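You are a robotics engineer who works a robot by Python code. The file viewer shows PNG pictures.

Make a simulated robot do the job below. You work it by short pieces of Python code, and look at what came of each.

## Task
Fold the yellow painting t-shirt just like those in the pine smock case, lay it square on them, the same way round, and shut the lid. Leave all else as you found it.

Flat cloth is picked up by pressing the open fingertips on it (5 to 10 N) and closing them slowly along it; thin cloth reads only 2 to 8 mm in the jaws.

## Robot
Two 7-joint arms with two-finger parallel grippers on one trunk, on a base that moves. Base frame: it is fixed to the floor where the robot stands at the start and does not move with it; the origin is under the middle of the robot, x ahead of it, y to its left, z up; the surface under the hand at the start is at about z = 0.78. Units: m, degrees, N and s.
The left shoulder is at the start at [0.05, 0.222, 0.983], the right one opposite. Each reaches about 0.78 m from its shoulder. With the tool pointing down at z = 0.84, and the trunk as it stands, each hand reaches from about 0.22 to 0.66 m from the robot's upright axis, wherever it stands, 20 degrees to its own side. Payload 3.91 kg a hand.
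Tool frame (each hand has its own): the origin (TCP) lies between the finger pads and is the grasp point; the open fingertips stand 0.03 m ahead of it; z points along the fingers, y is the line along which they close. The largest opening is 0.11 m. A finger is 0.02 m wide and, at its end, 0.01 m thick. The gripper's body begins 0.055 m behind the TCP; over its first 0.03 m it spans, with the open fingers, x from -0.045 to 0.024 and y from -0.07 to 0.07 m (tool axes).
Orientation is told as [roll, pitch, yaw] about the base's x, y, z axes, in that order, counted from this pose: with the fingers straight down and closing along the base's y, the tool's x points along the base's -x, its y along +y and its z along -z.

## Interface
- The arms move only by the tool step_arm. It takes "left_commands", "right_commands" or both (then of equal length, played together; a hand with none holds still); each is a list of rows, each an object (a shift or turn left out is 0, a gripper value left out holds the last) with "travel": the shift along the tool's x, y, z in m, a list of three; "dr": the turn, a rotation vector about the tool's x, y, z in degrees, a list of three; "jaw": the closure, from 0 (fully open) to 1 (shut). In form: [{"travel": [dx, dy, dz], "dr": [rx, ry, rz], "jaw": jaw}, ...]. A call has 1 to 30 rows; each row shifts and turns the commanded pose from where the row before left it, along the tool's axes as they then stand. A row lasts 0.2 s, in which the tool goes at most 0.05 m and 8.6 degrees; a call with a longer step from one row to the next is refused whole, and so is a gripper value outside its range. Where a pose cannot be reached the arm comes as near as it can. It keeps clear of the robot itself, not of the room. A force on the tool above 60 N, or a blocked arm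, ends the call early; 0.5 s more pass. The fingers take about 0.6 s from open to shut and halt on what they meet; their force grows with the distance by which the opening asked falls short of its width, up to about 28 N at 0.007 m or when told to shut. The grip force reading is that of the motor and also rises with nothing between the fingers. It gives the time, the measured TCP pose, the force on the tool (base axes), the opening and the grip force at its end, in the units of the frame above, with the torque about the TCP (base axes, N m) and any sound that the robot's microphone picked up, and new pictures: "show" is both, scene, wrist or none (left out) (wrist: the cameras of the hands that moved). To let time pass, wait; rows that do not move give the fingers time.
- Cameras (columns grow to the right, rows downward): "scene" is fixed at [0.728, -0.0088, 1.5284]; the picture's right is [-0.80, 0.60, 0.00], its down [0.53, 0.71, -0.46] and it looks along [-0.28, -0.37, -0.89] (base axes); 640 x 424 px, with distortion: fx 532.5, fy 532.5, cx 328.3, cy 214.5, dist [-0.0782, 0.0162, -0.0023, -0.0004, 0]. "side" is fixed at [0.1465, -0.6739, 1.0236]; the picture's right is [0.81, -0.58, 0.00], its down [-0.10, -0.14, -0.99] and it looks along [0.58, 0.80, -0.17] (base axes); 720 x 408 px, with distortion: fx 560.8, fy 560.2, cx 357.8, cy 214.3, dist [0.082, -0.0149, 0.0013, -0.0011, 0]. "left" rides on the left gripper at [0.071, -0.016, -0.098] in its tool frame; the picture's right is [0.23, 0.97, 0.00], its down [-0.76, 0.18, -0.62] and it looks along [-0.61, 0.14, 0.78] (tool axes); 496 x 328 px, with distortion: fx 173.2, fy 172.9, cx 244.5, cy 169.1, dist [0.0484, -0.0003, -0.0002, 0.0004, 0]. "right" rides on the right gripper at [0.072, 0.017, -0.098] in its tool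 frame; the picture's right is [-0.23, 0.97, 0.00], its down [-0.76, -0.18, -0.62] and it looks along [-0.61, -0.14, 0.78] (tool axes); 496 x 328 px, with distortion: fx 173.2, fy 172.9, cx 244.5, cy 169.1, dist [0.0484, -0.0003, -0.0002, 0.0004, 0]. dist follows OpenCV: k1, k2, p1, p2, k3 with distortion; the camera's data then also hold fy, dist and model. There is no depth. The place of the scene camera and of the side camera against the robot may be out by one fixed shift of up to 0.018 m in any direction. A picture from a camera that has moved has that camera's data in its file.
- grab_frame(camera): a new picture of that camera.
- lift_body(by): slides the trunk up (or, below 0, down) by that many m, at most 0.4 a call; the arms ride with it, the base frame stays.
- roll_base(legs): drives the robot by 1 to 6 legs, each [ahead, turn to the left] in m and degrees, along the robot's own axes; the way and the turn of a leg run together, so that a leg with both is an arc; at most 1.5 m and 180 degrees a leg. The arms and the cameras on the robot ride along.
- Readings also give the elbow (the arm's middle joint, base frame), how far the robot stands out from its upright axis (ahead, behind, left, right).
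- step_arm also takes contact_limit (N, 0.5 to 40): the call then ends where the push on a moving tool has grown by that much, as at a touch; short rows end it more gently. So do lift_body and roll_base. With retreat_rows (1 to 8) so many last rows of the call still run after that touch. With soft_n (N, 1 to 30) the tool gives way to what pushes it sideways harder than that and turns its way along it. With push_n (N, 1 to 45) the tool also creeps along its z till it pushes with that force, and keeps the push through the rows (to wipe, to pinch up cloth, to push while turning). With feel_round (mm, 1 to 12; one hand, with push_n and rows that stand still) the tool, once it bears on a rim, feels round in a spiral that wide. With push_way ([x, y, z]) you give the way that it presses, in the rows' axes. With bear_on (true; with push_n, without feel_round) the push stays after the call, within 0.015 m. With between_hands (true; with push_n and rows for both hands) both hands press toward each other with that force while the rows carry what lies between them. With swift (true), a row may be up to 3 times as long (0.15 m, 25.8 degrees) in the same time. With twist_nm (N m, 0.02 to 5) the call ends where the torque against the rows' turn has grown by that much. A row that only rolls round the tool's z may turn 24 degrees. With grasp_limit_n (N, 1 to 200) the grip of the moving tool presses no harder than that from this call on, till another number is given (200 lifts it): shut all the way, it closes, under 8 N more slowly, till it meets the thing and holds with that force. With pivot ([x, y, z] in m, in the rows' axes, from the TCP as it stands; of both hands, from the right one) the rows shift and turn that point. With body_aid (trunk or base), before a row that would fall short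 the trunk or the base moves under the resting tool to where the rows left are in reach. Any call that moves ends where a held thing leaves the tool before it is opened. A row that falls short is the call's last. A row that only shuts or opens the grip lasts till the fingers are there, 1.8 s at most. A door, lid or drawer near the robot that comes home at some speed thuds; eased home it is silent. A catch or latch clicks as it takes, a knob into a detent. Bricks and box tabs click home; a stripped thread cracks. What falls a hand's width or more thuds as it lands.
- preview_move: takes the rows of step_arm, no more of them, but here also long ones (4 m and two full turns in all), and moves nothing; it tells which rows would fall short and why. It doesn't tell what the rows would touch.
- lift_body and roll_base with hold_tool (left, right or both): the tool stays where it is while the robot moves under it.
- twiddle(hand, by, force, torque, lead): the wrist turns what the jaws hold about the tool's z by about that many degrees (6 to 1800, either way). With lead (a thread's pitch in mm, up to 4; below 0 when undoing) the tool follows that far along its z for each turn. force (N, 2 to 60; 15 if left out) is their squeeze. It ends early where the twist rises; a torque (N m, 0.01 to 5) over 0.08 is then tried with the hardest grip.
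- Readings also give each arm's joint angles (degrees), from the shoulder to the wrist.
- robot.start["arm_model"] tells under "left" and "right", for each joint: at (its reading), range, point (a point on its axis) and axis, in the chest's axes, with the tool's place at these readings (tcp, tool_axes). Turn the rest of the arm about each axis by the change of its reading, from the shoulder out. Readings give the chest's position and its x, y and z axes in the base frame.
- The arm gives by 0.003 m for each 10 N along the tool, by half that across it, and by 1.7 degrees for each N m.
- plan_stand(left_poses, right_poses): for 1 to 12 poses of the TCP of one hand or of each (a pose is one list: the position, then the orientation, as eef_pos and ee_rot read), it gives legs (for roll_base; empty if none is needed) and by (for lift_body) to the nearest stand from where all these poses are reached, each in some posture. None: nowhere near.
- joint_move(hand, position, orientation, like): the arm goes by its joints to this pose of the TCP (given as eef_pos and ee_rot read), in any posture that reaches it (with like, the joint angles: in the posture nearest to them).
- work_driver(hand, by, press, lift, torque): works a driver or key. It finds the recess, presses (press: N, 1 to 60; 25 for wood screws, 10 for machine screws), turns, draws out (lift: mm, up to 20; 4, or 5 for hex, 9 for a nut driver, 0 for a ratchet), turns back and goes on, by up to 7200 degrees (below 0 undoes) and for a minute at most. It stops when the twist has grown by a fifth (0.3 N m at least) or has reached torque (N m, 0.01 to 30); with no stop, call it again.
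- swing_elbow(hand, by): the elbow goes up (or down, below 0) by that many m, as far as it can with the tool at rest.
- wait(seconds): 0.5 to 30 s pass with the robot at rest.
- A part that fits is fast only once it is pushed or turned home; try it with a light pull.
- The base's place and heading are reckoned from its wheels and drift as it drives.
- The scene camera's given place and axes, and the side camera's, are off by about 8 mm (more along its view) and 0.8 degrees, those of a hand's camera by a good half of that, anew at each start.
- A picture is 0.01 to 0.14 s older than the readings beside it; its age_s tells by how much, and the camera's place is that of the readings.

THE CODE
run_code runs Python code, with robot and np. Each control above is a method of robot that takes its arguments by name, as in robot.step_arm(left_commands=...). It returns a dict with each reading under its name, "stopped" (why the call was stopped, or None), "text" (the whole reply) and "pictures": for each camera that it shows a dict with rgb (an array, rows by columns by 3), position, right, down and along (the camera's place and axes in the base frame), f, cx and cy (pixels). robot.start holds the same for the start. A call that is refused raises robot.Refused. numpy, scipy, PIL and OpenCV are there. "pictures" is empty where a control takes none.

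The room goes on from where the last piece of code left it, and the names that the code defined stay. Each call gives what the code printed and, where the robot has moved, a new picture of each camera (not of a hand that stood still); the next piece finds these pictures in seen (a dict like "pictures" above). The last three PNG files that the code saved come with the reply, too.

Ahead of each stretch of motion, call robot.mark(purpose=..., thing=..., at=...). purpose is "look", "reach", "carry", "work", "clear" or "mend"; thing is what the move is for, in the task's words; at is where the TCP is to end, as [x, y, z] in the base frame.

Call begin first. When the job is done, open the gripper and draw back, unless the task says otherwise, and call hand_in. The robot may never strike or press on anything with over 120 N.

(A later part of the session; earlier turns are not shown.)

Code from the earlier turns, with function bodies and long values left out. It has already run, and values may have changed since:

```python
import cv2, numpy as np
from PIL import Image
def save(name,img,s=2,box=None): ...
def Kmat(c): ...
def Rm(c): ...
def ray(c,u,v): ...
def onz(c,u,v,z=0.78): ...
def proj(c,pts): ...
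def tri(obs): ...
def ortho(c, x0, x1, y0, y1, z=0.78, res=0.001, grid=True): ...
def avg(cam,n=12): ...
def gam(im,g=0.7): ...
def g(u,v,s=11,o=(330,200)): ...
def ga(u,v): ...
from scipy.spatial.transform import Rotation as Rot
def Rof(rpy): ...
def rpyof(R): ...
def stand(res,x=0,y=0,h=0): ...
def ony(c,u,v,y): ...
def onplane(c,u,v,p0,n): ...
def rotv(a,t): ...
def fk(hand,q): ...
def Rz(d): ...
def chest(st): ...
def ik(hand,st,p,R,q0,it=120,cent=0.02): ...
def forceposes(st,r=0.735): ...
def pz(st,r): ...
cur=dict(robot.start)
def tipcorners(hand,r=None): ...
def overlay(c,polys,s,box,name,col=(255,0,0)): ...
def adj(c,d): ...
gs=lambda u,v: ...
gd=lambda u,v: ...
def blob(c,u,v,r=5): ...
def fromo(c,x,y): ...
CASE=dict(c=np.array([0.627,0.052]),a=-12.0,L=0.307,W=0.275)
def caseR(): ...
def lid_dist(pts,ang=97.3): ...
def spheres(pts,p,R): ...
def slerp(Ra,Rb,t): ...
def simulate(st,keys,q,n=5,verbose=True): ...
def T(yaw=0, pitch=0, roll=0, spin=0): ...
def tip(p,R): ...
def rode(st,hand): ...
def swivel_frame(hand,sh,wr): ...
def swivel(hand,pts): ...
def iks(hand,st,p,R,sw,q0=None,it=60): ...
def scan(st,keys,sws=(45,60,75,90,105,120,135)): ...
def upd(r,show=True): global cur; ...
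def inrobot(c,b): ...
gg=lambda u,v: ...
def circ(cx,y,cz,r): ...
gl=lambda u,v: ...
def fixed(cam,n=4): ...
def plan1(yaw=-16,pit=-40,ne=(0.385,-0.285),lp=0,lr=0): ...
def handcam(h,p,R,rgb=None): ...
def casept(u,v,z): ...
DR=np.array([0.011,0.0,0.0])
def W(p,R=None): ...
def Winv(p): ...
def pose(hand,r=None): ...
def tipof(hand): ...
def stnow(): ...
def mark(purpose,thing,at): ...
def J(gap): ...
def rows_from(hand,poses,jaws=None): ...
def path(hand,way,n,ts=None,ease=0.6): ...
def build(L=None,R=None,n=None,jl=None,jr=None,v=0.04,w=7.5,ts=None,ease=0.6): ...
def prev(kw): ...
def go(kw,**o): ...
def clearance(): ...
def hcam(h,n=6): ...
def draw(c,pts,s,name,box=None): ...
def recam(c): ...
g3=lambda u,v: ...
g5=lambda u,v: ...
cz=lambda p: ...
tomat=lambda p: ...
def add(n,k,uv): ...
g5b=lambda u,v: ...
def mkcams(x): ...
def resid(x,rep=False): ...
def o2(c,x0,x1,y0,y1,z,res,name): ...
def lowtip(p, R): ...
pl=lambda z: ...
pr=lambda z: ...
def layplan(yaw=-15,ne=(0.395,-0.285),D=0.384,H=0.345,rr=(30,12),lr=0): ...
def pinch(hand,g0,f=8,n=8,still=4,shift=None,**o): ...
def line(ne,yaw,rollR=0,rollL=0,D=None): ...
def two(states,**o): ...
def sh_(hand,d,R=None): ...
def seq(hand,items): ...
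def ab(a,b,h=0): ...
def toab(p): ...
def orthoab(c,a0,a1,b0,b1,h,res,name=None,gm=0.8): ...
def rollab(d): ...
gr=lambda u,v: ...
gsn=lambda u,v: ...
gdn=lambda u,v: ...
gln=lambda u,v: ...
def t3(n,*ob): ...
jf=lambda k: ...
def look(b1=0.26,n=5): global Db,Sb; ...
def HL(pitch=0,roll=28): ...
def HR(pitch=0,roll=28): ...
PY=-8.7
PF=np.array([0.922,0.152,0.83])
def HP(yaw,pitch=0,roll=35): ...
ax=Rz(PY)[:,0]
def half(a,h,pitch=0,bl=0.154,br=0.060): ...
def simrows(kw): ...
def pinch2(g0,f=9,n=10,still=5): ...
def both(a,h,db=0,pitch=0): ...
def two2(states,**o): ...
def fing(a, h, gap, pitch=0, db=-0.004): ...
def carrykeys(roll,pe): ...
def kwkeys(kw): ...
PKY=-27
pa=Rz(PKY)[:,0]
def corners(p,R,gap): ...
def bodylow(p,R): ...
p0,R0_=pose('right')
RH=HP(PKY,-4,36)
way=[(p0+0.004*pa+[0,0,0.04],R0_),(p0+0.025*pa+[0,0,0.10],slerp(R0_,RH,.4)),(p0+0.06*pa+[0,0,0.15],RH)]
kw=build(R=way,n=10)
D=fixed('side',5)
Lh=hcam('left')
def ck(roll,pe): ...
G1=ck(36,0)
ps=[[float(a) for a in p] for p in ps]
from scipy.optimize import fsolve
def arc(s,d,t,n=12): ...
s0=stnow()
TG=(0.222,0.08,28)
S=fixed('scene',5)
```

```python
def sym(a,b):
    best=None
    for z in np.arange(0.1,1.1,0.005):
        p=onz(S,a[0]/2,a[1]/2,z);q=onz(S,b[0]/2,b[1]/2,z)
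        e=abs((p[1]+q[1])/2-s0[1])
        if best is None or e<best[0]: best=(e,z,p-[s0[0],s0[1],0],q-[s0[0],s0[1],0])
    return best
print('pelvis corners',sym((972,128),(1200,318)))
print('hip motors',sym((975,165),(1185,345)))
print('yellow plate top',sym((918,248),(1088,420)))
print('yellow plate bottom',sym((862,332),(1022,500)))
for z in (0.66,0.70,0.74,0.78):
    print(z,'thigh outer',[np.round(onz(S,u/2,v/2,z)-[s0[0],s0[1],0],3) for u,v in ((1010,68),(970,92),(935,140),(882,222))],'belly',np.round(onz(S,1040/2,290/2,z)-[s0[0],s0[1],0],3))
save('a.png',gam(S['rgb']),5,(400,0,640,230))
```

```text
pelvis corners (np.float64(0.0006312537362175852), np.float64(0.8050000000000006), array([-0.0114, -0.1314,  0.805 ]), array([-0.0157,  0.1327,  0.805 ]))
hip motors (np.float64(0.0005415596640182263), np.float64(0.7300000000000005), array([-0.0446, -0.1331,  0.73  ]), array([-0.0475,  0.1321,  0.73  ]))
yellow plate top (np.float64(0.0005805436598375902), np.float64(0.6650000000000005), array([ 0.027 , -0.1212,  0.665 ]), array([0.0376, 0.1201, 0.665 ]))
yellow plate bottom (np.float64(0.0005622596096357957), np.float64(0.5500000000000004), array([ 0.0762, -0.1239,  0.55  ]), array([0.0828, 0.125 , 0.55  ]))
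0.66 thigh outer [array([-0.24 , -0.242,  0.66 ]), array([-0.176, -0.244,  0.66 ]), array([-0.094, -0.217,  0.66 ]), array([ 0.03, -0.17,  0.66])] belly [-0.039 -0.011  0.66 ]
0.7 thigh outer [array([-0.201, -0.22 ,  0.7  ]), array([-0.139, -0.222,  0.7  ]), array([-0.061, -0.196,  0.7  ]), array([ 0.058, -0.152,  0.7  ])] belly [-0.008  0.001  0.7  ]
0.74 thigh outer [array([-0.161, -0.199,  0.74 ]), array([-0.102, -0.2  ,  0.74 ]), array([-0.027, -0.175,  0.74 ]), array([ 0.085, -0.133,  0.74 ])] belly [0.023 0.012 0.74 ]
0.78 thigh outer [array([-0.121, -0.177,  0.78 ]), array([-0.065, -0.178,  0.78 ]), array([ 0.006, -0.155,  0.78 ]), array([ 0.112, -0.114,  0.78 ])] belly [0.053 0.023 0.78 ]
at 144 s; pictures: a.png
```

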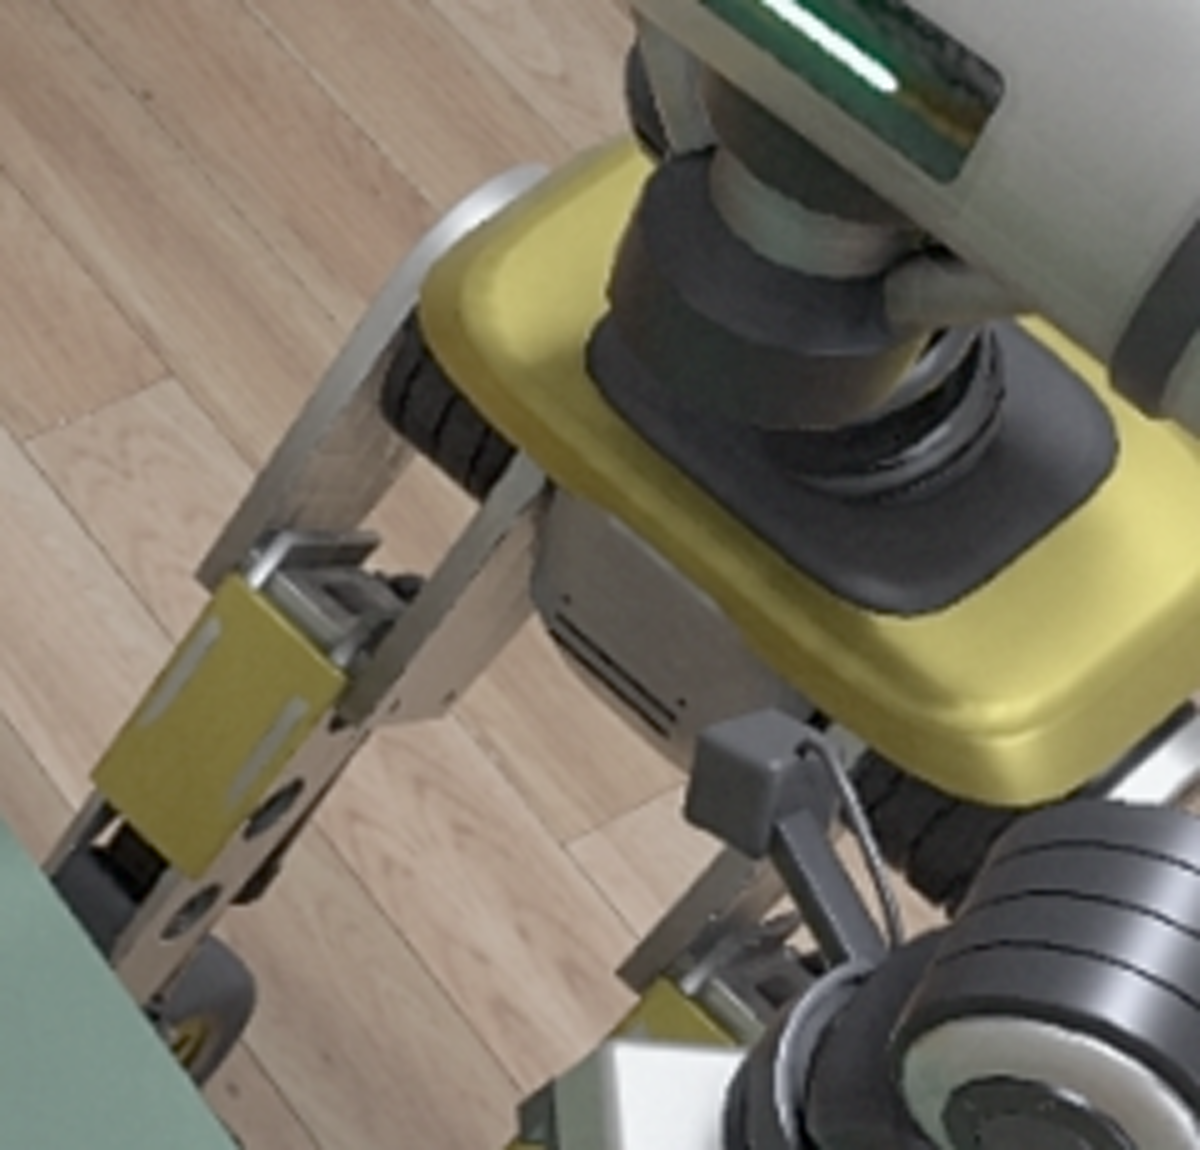

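```python
def flo(c,name):
    x0,x1,y0,y1,res=-1.2,1.0,-1.4,1.6,0.003
    im=ortho({**c,'rgb':gam(c['rgb'],0.8)},x0,x1,y0,y1,z=0.0,res=res,grid=False).copy()
    for x in np.arange(-1.0,1.01,0.25):
        r=int((x1-x)/res);cv2.line(im,(0,r),(im.shape[1],r),(255,255,255),1);cv2.putText(im,'%.2f'%x,(2,r-2),0,0.45,(255,0,0),1)
    for y in np.arange(-1.25,1.51,0.25):
        r=int((y1-y)/res);cv2.line(im,(r,0),(r,im.shape[0]),(255,255,255),1);cv2.putText(im,'%.2f'%y,(r+2,12),0,0.45,(255,0,0),1)
    Image.fromarray(im).save(name)
flo(Lh,'a.png');flo(S,'b.png')
for u,v in ((1010,565),(1015,490),(1045,478),(1215,415)): print(onz(Lh,u/2.5,v/2.5,0))
for u,v in ((768,55),(405,115),(475,170)): print(onz(S,u/2,v/2,0))
```

```text
[-0.1774  1.3066  0.    ]
[-0.2105  1.0209  0.    ]
[-0.2747  1.0035  0.    ]
[-0.5788  0.9323  0.    ]
[-0.4384 -1.1522  0.    ]
[ 0.2203 -1.4613  0.    ]
[ 0.188  -1.2603  0.    ]
at 144 s; pictures: a.png, b.png
```

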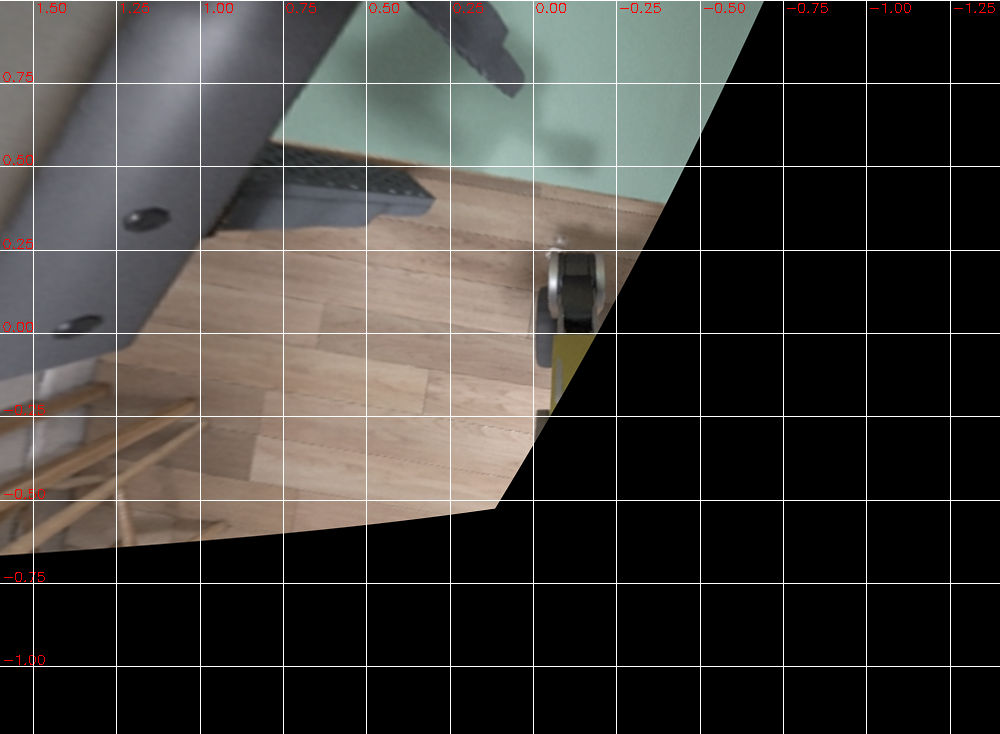

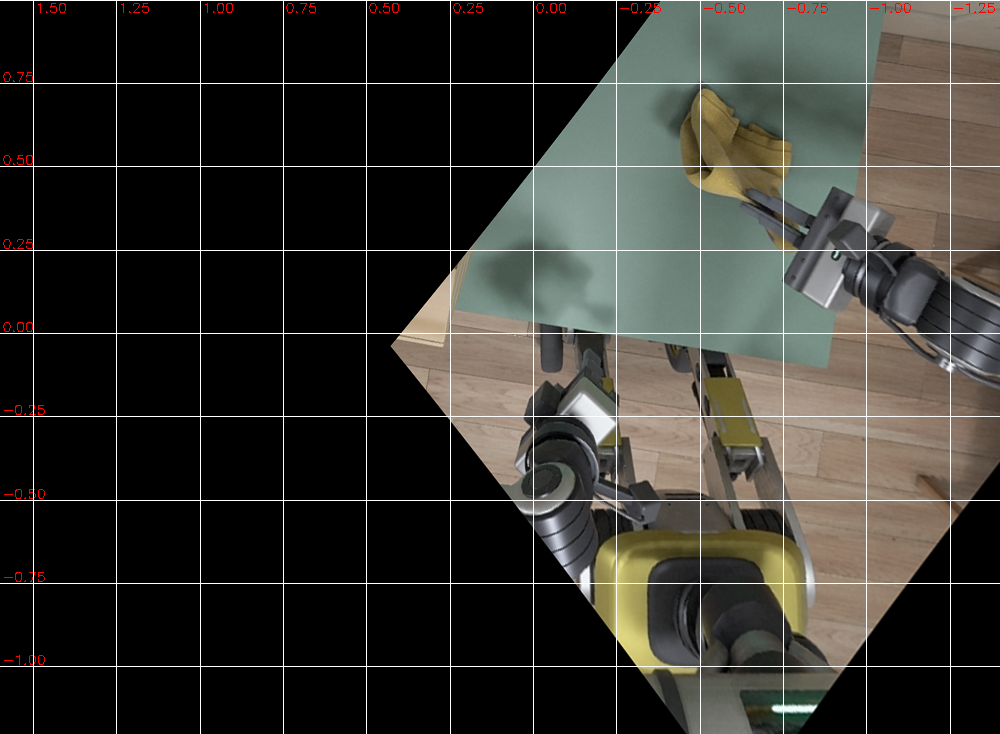

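```python
D=fixed('side',8)
def lidpt(u,v,w,ang=97.3):
    t=np.radians(ang);return np.r_[CASE['c'],0.82]+caseR()@np.array([u*np.cos(t)-w*np.sin(t),v,u*np.sin(t)+w*np.cos(t)])
def lidbox(ang=97.3,L=0.313,Wd=0.274,d=0.065):
    f=lambda *a: lidpt(*a,ang)
    return [[f(0,0,0),f(L,0,0),f(L,0,d),f(0,0,d)],[f(0,Wd,0),f(L,Wd,0),f(L,Wd,d),f(0,Wd,d)],[f(0,0,d),f(L,0,d),f(L,Wd,d),f(0,Wd,d)]]
overlay(D,lidbox(),5,(200,10,400,290),'a.png');save('b.png',gam(D['rgb']),14,(220,20,320,80))
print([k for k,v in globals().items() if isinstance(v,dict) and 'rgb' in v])
```

```text
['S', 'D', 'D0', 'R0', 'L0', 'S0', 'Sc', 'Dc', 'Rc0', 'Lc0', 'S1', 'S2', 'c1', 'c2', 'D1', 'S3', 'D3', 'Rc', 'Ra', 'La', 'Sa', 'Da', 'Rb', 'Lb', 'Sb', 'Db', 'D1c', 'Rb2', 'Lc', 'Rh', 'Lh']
at 144 s; pictures: a.png, b.png
```

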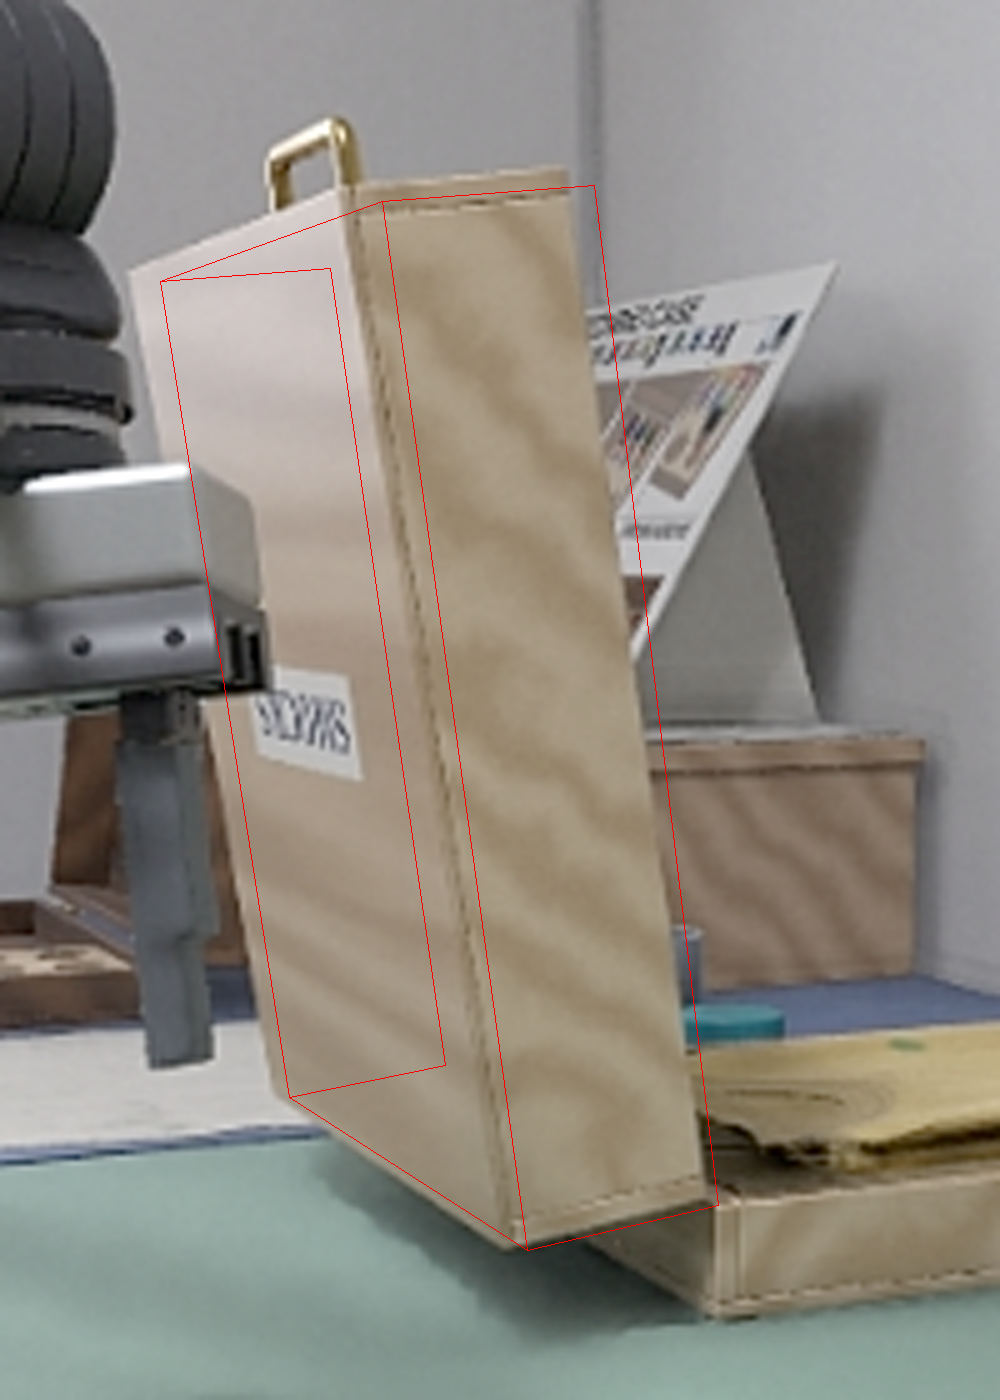

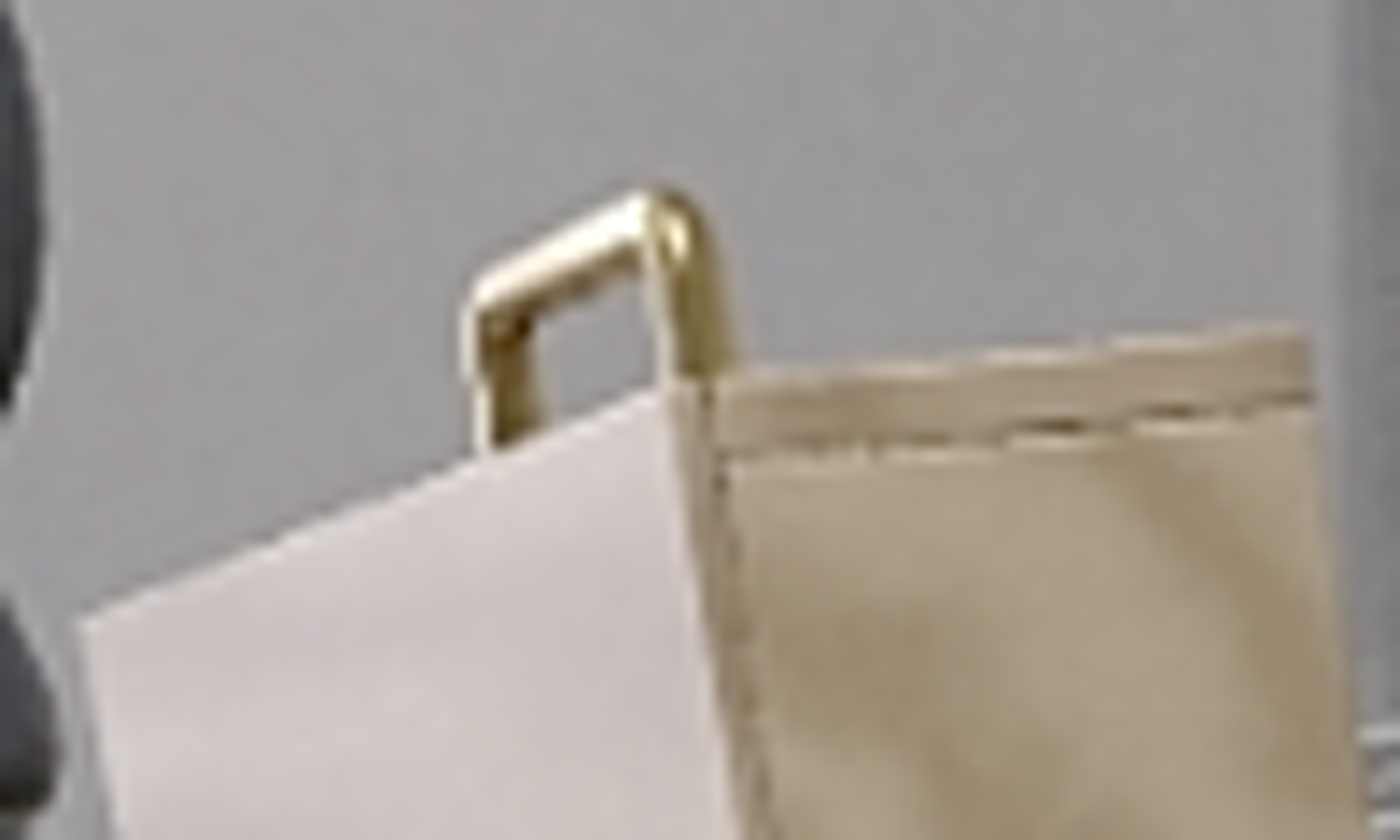

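```python
from scipy.optimize import least_squares
def px5(u,v): return np.array([200+(u+.5)/5-.5,10+(v+.5)/5-.5])
def px14(u,v): return np.array([220+(u+.5)/14-.5,20+(v+.5)/14-.5])
obs=[px14(665,385),px14(1310,325),px14(80,620),px5(505,1250),px5(708,1203)]
def f(v):
    ang,L,d,du=v
    P_=[lidpt(L,0,d,ang),lidpt(L,0,0,ang),lidpt(L,0.274,d,ang),lidpt(0,0,d,ang),lidpt(0,0,0,ang)]
    return (proj(D,np.array(P_)+du*caseR()[:,0])-np.array(obs)).ravel()
o=least_squares(f,[98,0.313,0.065,0]);print(o.x,np.round(o.fun,1))
ang,L_,d_,du=o.x
def f(v): return (proj(D,np.array([lidpt(v[0],0.137-v[2],v[1],ang),lidpt(v[0],0.137+v[2],v[1],ang)])+du*caseR()[:,0])-np.array([px14(675,222),px14(503,312)])).ravel()
o2_=least_squares(f,[0.34,0.03,0.05]);print(o2_.x,np.round(o2_.fun,1))
HU,HWd,HL=o2_.x
print(lidpt(HU,0.137,HWd,ang),lidpt(HU,0.137,HWd,0))
```

```text
[98.0414  0.3182  0.0688 -0.0036] [ 0.6 -0.2 -0.1  0.3 -0.4 -0.1  0.   1.4 -0.   0.6]
[0.3432 0.0344 0.0372] [ 0.1  0.3 -0.2 -0.3]
[0.5788 0.2111 1.155 ] [0.9971 0.135  0.8544]
at 144 s; pictures: none, as the robot has not moved
```

```python
CASE.update(L=0.318);TG=(0.222,0.07,24)
def edge(s): return (0.3175+(s[1]+0.4255)*0.162-s[0])*0.987
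def need(s): r=np.radians(s[2]+9.2);return 0.17*np.sin(r)+0.03*np.cos(r)
sols={}
for d1,t1 in ((-0.12,66),(-0.12,70),(-0.15,64),(-0.15,68),(-0.2,60),(-0.2,64),(-0.25,58)):
    def F(v):
        e=arc(arc(arc(s0,d1,t1)[-1],v[0],0)[-1],v[1],v[2])[-1];return [e[0]-TG[0],e[1]-TG[1],(e[2]-TG[2])/100]
    v=fsolve(F,[0.3,0.1,-30]);P1=arc(s0,d1,t1);P2=arc(P1[-1],v[0],0);P3=arc(P2[-1],v[1],v[2]);A=np.array(P1+P2+P3)
    sols[(d1,t1)]=(v,P1,P2,P3)
    print(d1,t1,np.round(v,3),'mid',np.round(P1[-1],2),'legR fwd %.3f'%np.hypot(A[12:,0]-.341,A[12:,1]+.391).min(),'edge margin %.3f'%min(edge(s)-need(s) for s in A))
v,P1,P2,P3=sols[(-0.15,64)]
qL=cur['left_joint angles']
def armsp(h,st,q,tool=None):
    o,Rc=chest(st);t,Rt,pts,axs=fk(h,q);return spheres((Rc@pts.T).T+o,Rc@t+o,Rc@Rt),Rc@t+o
for hang in ((0.60,-0.29),(0.58,-0.32)):
    H=lowtip(np.r_[hang,1.065],HP(PKY,0,36));q=cur['right_joint angles'];q,e,ea,pts=ik('right',s0,*H,q);print('hang',np.round(q))
    for s in P1: q,e,ea,pts=ik('right',(*s,s0[3]),*H,q)
    print(' after leg1',np.round(q),e,np.round(pts[3],2))
    for s in (P2+P3)[2::3]:
        st=(*s,s0[3]);sp,t=armsp('right',st,q);spl,tl=armsp('left',st,qL)
        pk=np.array([t+[0,0,-z] for z in (0.05,0.1,0.2)])
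        print('  ',np.round(s,2),'tcp',np.round(t,2),'arm-lid %.2f packet-lid %.2f left-lid %.2f'%((lid_dist(sp[:,:3])-sp[:,3]).min(),lid_dist(pk).min()-0.09,(lid_dist(spl[:,:3])-spl[:,3]).min()),np.round(tl,2))
```

```text
-0.12 66 [  0.281   0.153 -40.994] mid [-0.   -0.29 64.99] legR fwd 0.355 edge margin 0.055
-0.12 70 [  0.23    0.209 -44.994] mid [-0.   -0.29 68.99] legR fwd 0.354 edge margin 0.055
-0.15 64 [  0.292   0.167 -38.994] mid [-0.03 -0.3  62.99] legR fwd 0.370 edge margin 0.055
-0.15 68 [  0.238   0.226 -42.994] mid [-0.03 -0.31 66.99] legR fwd 0.371 edge margin 0.055
-0.2 60 [  0.323   0.176 -34.994] mid [-0.07 -0.32 58.99] legR fwd 0.392 edge margin 0.055
-0.2 64 [  0.261   0.244 -38.994] mid [-0.07 -0.33 62.99] legR fwd 0.395 edge margin 0.055
-0.25 58 [  0.323   0.219 -32.994] mid [-0.12 -0.34 56.99] legR fwd 0.412 edge margin 0.055
hang [109.  37. -90.  93. -70.  65.  -8.]
 after leg1 [124. 113. -81. 107. -87.  96.  -6.] 1.109890349447304e-08 [ 0.4  -0.56  1.06]
   [ 0.   -0.24 62.99] tcp [ 0.63 -0.23  1.1 ] arm-lid 0.28 packet-lid 0.21 left-lid 0.53 [-0.04  0.1   0.93]
   [ 0.04 -0.17 62.99] tcp [ 0.66 -0.17  1.1 ] arm-lid 0.22 packet-lid 0.14 left-lid 0.50 [-0.    0.16  0.93]
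   [ 0.07 -0.11 62.99] tcp [ 0.7 -0.1  1.1] arm-lid 0.18 packet-lid 0.09 left-lid 0.47 [0.03 0.23 0.93]
   [ 0.1  -0.04 62.99] tcp [ 0.73 -0.04  1.1 ] arm-lid 0.13 packet-lid 0.05 left-lid 0.45 [0.06 0.29 0.93]
   [ 0.13 -0.01 53.25] tcp [ 0.74 -0.11  1.1 ] arm-lid 0.18 packet-lid 0.12 left-lid 0.38 [0.14 0.33 0.93]
   [ 0.15  0.02 43.5 ] tcp [ 0.74 -0.18  1.1 ] arm-lid 0.21 packet-lid 0.18 left-lid 0.30 [0.23 0.36 0.93]
   [ 0.19  0.05 33.75] tcp [ 0.73 -0.25  1.1 ] arm-lid 0.21 packet-lid 0.24 left-lid 0.21 [0.32 0.36 0.93]
   [ 0.22  0.07 24.  ] tcp [ 0.71 -0.32  1.1 ] arm-lid 0.20 packet-lid 0.30 left-lid 0.12 [0.4  0.36 0.93]
hang [110.  44. -90.  99. -69.  65.  -8.]
 after leg1 [124. 119. -77. 110. -85. 100.  -8.] 8.96151352737359e-09 [ 0.38 -0.58  1.04]
   [ 0.   -0.24 62.99] tcp [ 0.61 -0.26  1.1 ] arm-lid 0.31 packet-lid 0.24 left-lid 0.53 [-0.04  0.1   0.93]
   [ 0.04 -0.17 62.99] tcp [ 0.64 -0.2   1.1 ] arm-lid 0.25 packet-lid 0.17 left-lid 0.50 [-0.    0.16  0.93]
   [ 0.07 -0.11 62.99] tcp [ 0.68 -0.13  1.1 ] arm-lid 0.19 packet-lid 0.11 left-lid 0.47 [0.03 0.23 0.93]
   [ 0.1  -0.04 62.99] tcp [ 0.71 -0.07  1.1 ] arm-lid 0.15 packet-lid 0.07 left-lid 0.45 [0.06 0.29 0.93]
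   [ 0.13 -0.01 53.25] tcp [ 0.72 -0.14  1.1 ] arm-lid 0.20 packet-lid 0.13 left-lid 0.38 [0.14 0.33 0.93]
   [ 0.15  0.02 43.5 ] tcp [ 0.71 -0.2   1.1 ] arm-lid 0.21 packet-lid 0.19 left-lid 0.30 [0.23 0.36 0.93]
   [ 0.19  0.05 33.75] tcp [ 0.7  -0.27  1.1 ] arm-lid 0.21 packet-lid 0.25 left-lid 0.21 [0.32 0.36 0.93]
   [ 0.22  0.07 24.  ] tcp [ 0.68 -0.33  1.1 ] arm-lid 0.20 packet-lid 0.31 left-lid 0.12 [0.4  0.36 0.93]
at 144 s; pictures: none, as the robot has not moved
```

```python
H=lowtip(np.array([0.605,-0.285,1.06]),HP(PKY,0,36))
p0,R0_=pose('right')
kw=build(R=[(p0*0.5+H[0]*0.5+0.012*pa,slerp(R0_,H[1],.5)),H],n=9);simrows(kw)
mark('carry','yellow painting t-shirt',H[0])
r=go(kw)
S=fixed('scene',5);D=fixed('side',5);Rh=hcam('right')
save('a.png',gam(S['rgb']),4,(150,130,420,370));save('b.png',gam(D['rgb']),3.3,(360,20,720,360))
```

```text
sim {'lid': [0.126, 0.126, 0.126, 0.126, 0.126], 'arms': [0.21, 0.225, 0.241, 0.256, 0.263]} mar 2.5959281711803897 err 1.875288909401949e-08
t 146.2 stopped None base [0.086, -0.2315, -0.5] chest [0.0837, -0.2323, 1.1104] out [0.55, 0.29, 0.55, 0.44]
  left [0.3672, -0.0455, 0.9343] [-6.6, 7.8, 50.1] F [-2.7, 0.2, -0.2] gap 0.0496 gf 0.1 el [0.264, 0.258, 1.127] q [98, 68, -96, 141, -84, 79, -57]
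  right [0.5928, -0.2916, 1.0901] [-0.2, 36.0, -116.7] F [-0.6, 1.0, -3.1] gap 0.0062 gf 7.4 el [0.371, -0.616, 1.189] q [108, 36, -90, 92, -70, 64, -8]
  > right joints allow a turn about the tool's z of: [210.0, -160.0]
  > stops so far: 1
at 148 s; pictures: scene, right, side, a.png, b.png
```

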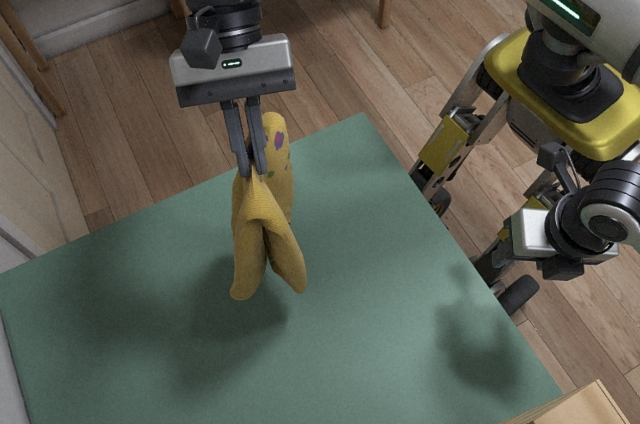

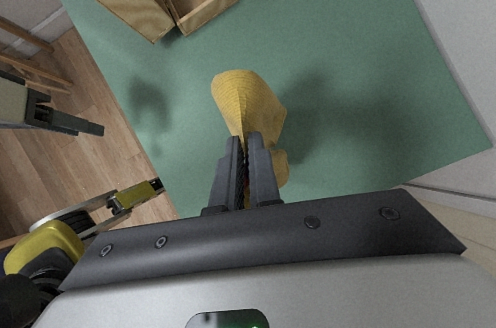

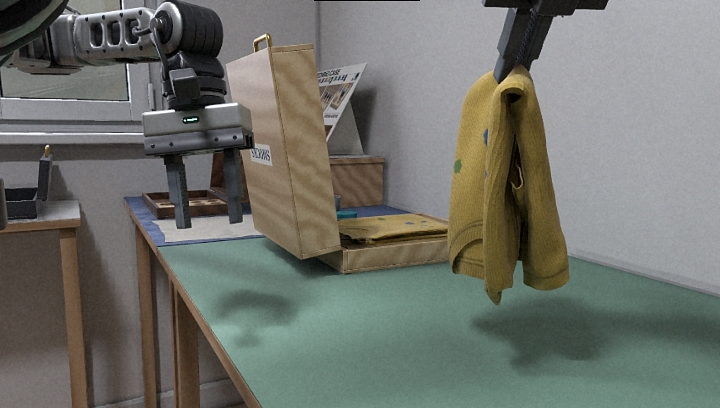

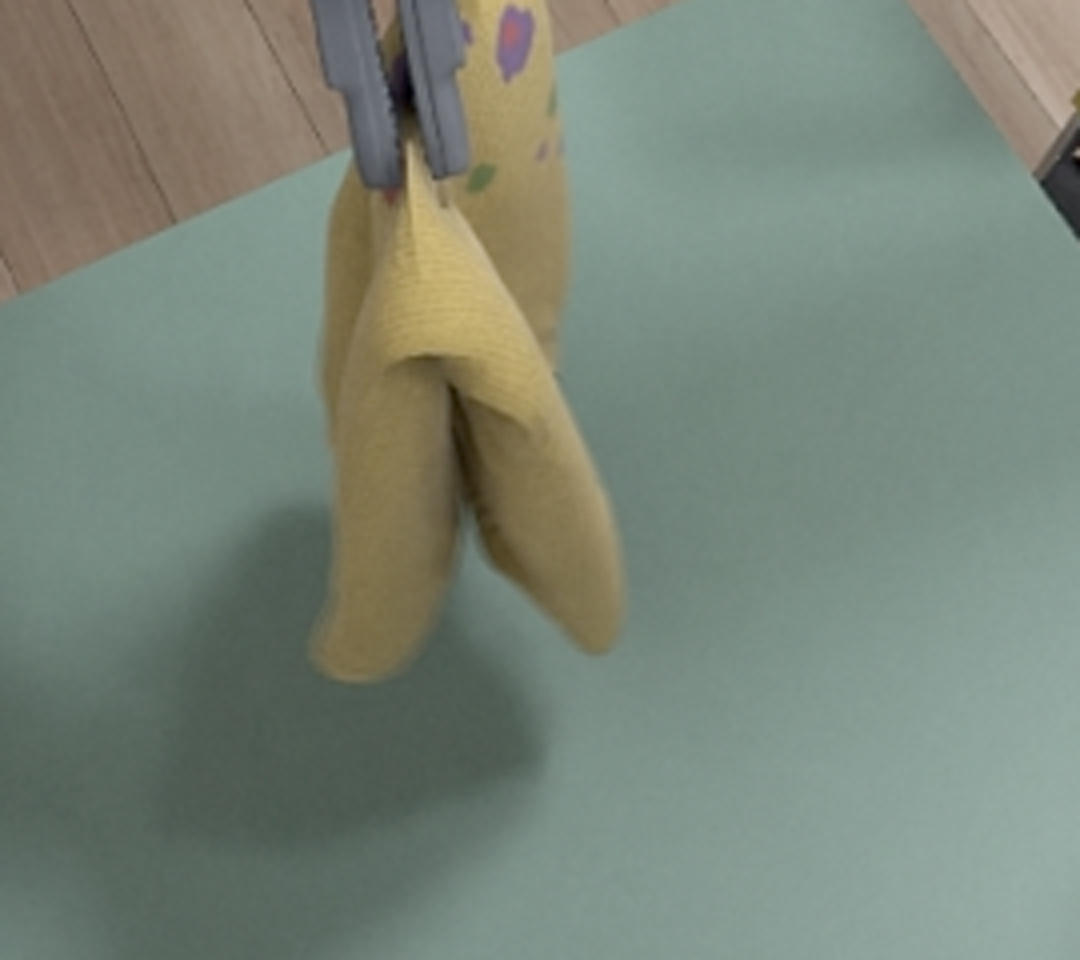

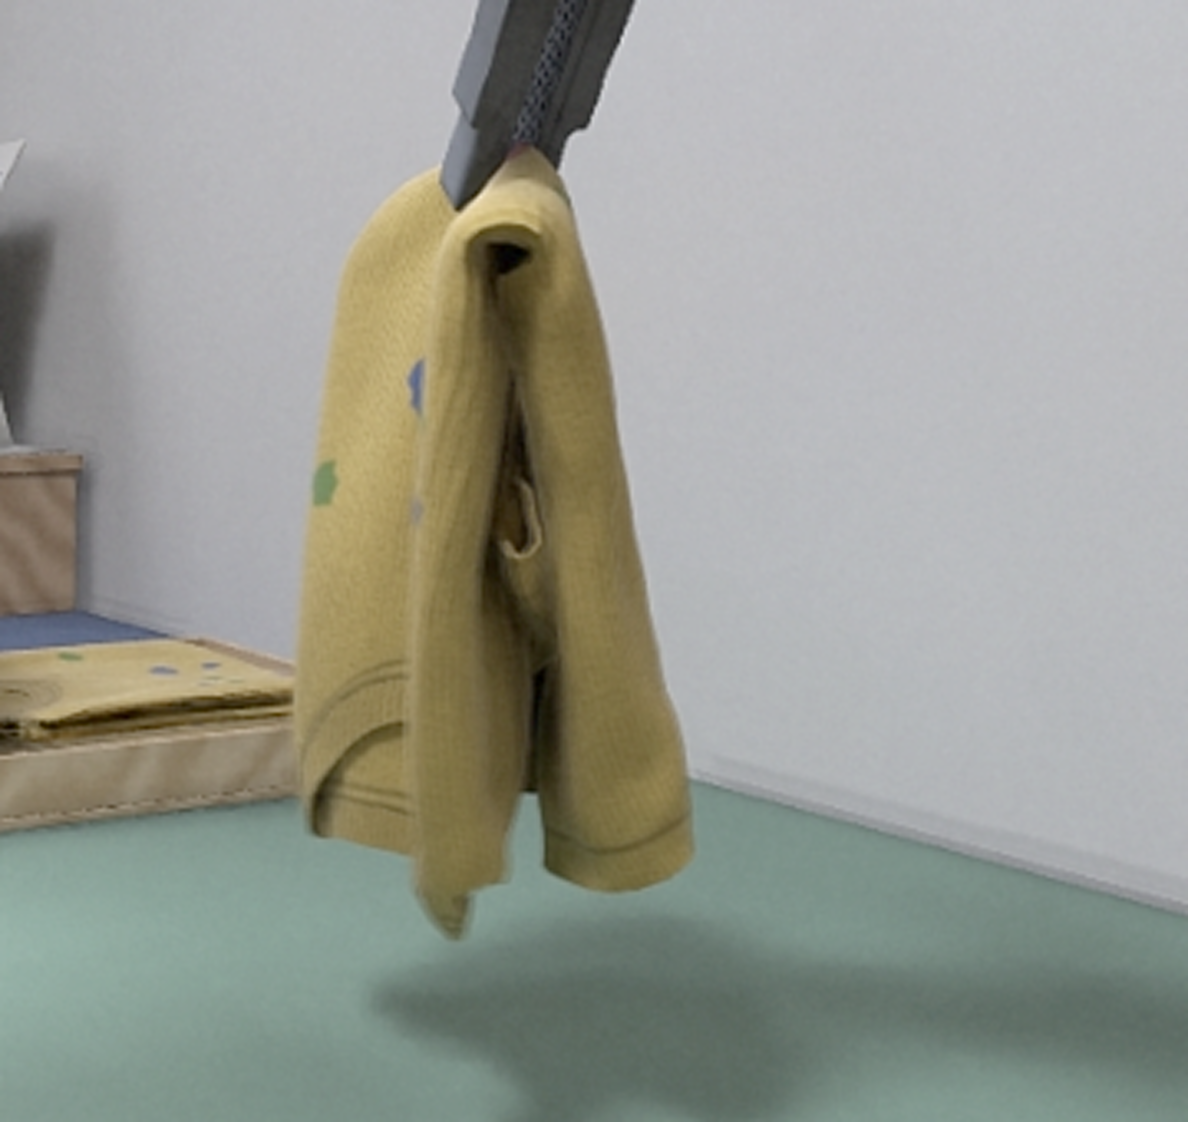

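```python
Hw=pose('right')
mark('carry','yellow painting t-shirt',Hw[0])
r=upd(robot.roll_base(legs=[[-0.15,64]],hold_tool='right'))
print(stnow(),pose('right')[0]-Hw[0])
S=fixed('scene',5);D=fixed('side',5);Rh=hcam('right')
overlay(S,list(tipcorners('right')),4,(150,60,420,330),'a.png');overlay(D,list(tipcorners('right')),3.3,(360,0,720,340),'b.png')
```

```text
t 157.2 stopped None base [-0.0359, -0.3014, 65.7] chest [-0.0356, -0.305, 1.1124] out [0.34, 0.29, 0.55, 0.62]
  left [-0.0897, 0.0304, 0.9346] [-6.8, 7.9, 115.8] F [-2.6, -2.7, -0.8] gap 0.0496 gf 0.1 el [-0.409, 0.06, 1.127] q [97, 68, -96, 141, -84, 79, -57]
  right [0.5936, -0.2695, 1.0894] [-0.3, 35.6, -114.7] F [-1.5, -0.1, -2.6] gap 0.0062 gf 7.7 el [0.408, -0.545, 1.062] q [122, 113, -82, 106, -87, 94, -7]
  > stops so far: 1
(np.float64(-0.02638581304969364), np.float64(-0.30186800813861286), np.float64(65.1941064922395), np.float64(0.12940000000000007)) [ 0.0016  0.021  -0.0007]
at 158 s; pictures: scene, right, left, side, a.png, b.png
```

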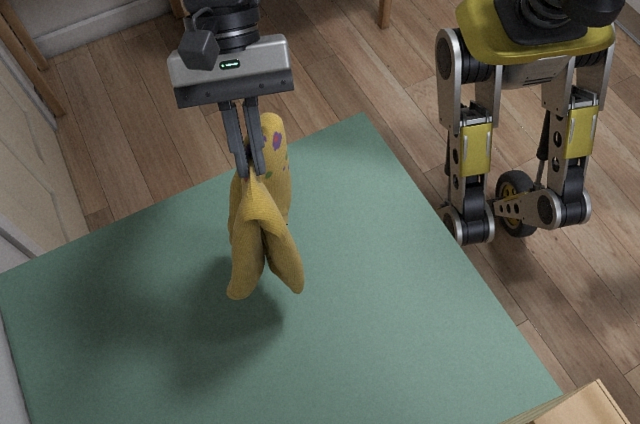

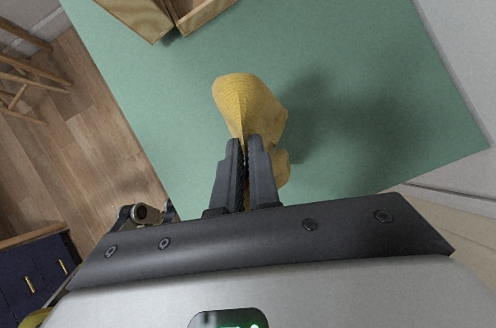

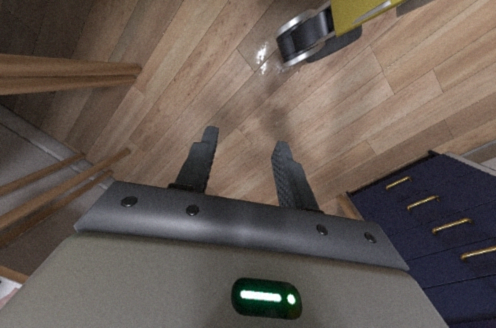

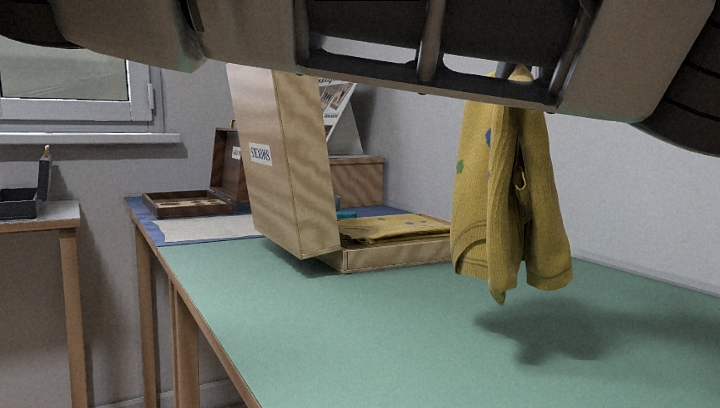

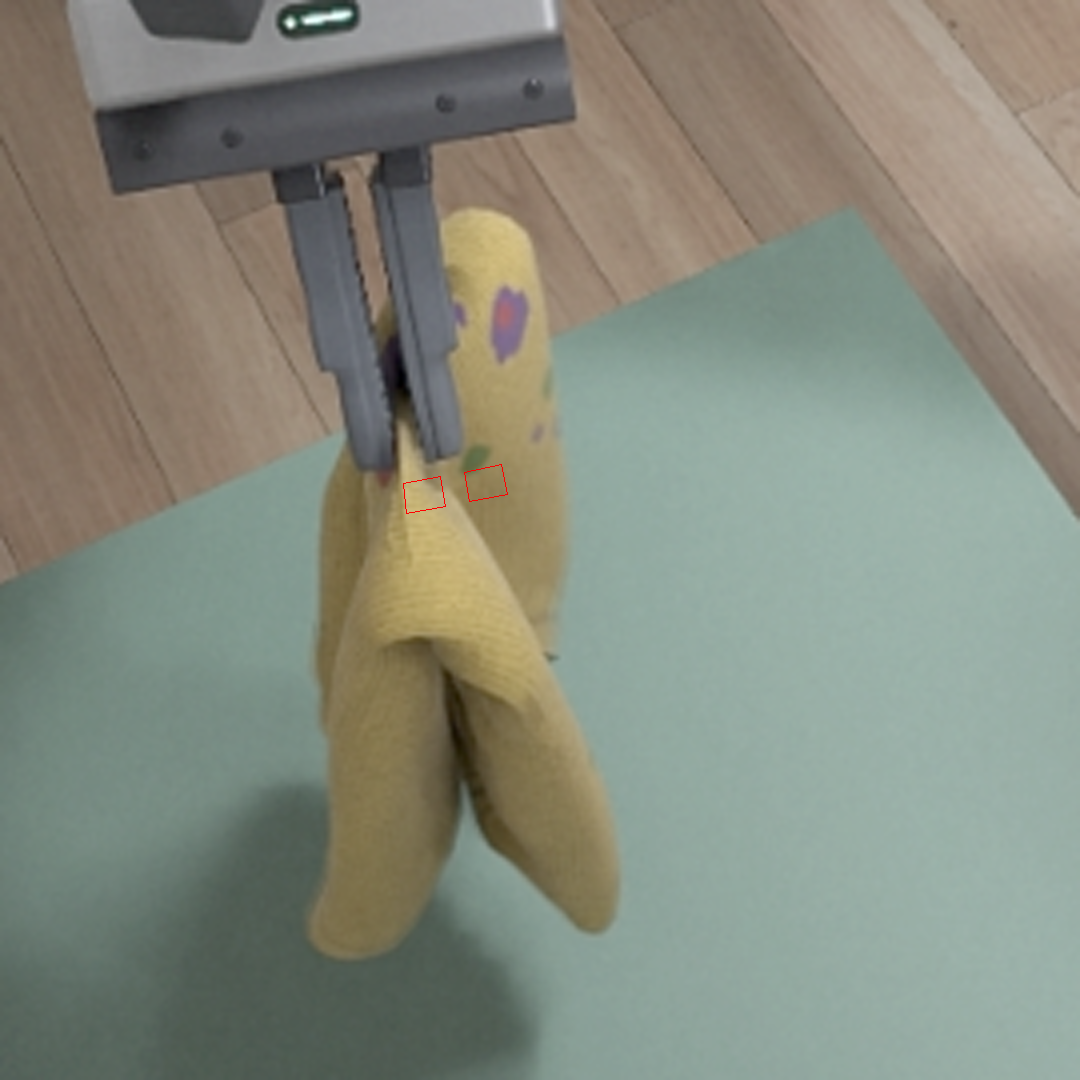

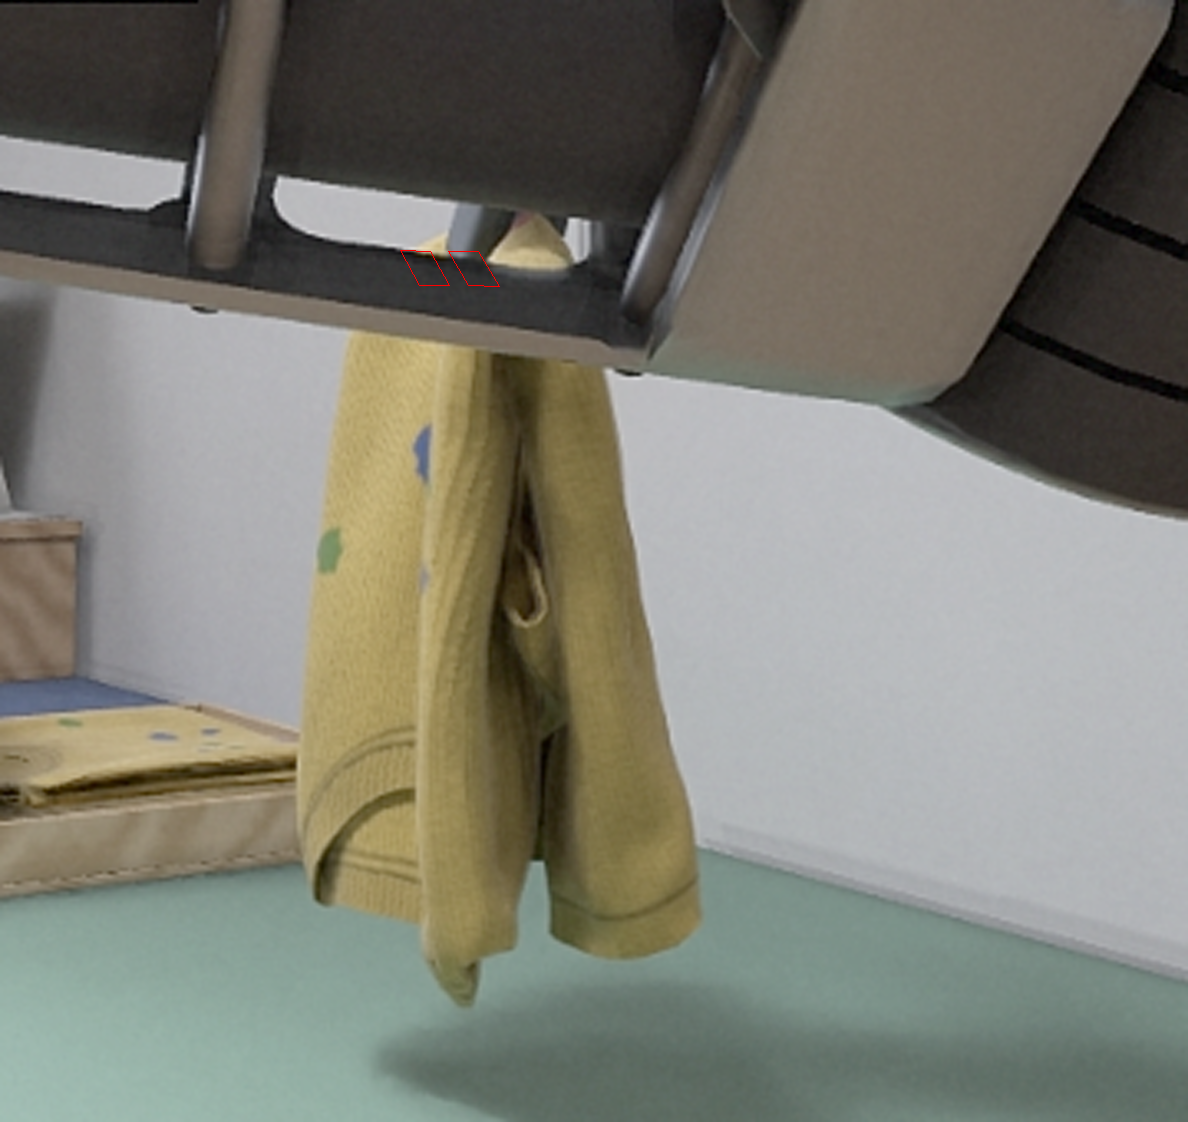

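```python
raw=pose('right',cur)
dy=np.degrees(Rot.from_matrix(Hw[1]@raw[1].T).as_rotvec());print(dy)
DR=np.array([0,0,dy[2]]);e=Hw[0]+np.array([0.002,-0.001,0])-pose('right')[0];DR[:2]=e[:2];print(DR,stnow())
s1=stnow()
def F(v):
    e=arc(arc(s1,v[0],0)[-1],v[1],v[2])[-1];return [e[0]-TG[0],e[1]-TG[1],(e[2]-TG[2])/100]
v=fsolve(F,[0.3,0.1,-30]);print(v)
P2=arc(s1,v[0],0);P3=arc(P2[-1],v[1],v[2]);q=cur['right_joint angles'];qL=cur['left_joint angles']
for s in (P2+P3)[2::3]:
    st=(*s,s1[3]);sp,t=armsp('right',st,q);spl,tl=armsp('left',st,qL)
    pk=np.array([t+[0,0,-z] for z in (0.05,0.1,0.2)])
    print('  ',np.round(s,2),'tcp',np.round(t,2),'arm-lid %.2f packet-lid %.2f left-lid %.2f'%((lid_dist(sp[:,:3])-sp[:,3]).min(),lid_dist(pk).min()-0.09,(lid_dist(spl[:,:3])-spl[:,3]).min()),np.round(tl,2),'edge %.3f'%(edge(s)-need(s)))
Lh=hcam('left');flo(Lh,'a.png');Rh=hcam('right')
overlay(Rh,lidbox(98)+[[casept(0,0,.821),casept(.318,0,.821),casept(.318,.274,.821),casept(0,.274,.821)]],2.5,(0,0,496,328),'b.png')
```

```text
[ 0.3242 -0.248  -2.5644]
[ 0.0091  0.0038 -2.5644] (np.float64(-0.02666266095763018), np.float64(-0.30125073160430843), np.float64(63.135621202980495), np.float64(0.12940000000000007))
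[  0.2914   0.1646 -39.1356]
   [ 0.01 -0.24 63.14] tcp [ 0.64 -0.23  1.09] arm-lid 0.27 packet-lid 0.20 left-lid 0.52 [-0.03  0.1   0.93] edge 0.166
   [ 0.04 -0.17 63.14] tcp [ 0.67 -0.16  1.09] arm-lid 0.22 packet-lid 0.14 left-lid 0.50 [-0.    0.17  0.93] edge 0.144
   [ 0.07 -0.11 63.14] tcp [ 0.7  -0.1   1.09] arm-lid 0.17 packet-lid 0.09 left-lid 0.47 [0.03 0.23 0.93] edge 0.122
   [ 0.11 -0.04 63.14] tcp [ 0.74 -0.03  1.09] arm-lid 0.12 packet-lid 0.05 left-lid 0.45 [0.07 0.3  0.93] edge 0.100
   [ 0.13 -0.01 53.35] tcp [ 0.75 -0.1   1.09] arm-lid 0.18 packet-lid 0.12 left-lid 0.38 [0.14 0.33 0.93] edge 0.091
   [ 0.15  0.02 43.57] tcp [ 0.75 -0.18  1.09] arm-lid 0.21 packet-lid 0.18 left-lid 0.30 [0.23 0.36 0.93] edge 0.080
   [ 0.19  0.05 33.78] tcp [ 0.74 -0.25  1.09] arm-lid 0.20 packet-lid 0.24 left-lid 0.21 [0.32 0.36 0.93] edge 0.068
   [ 0.22  0.07 24.  ] tcp [ 0.72 -0.32  1.09] arm-lid 0.20 packet-lid 0.30 left-lid 0.12 [0.4  0.36 0.93] edge 0.055
at 158 s; pictures: a.png, b.png
```

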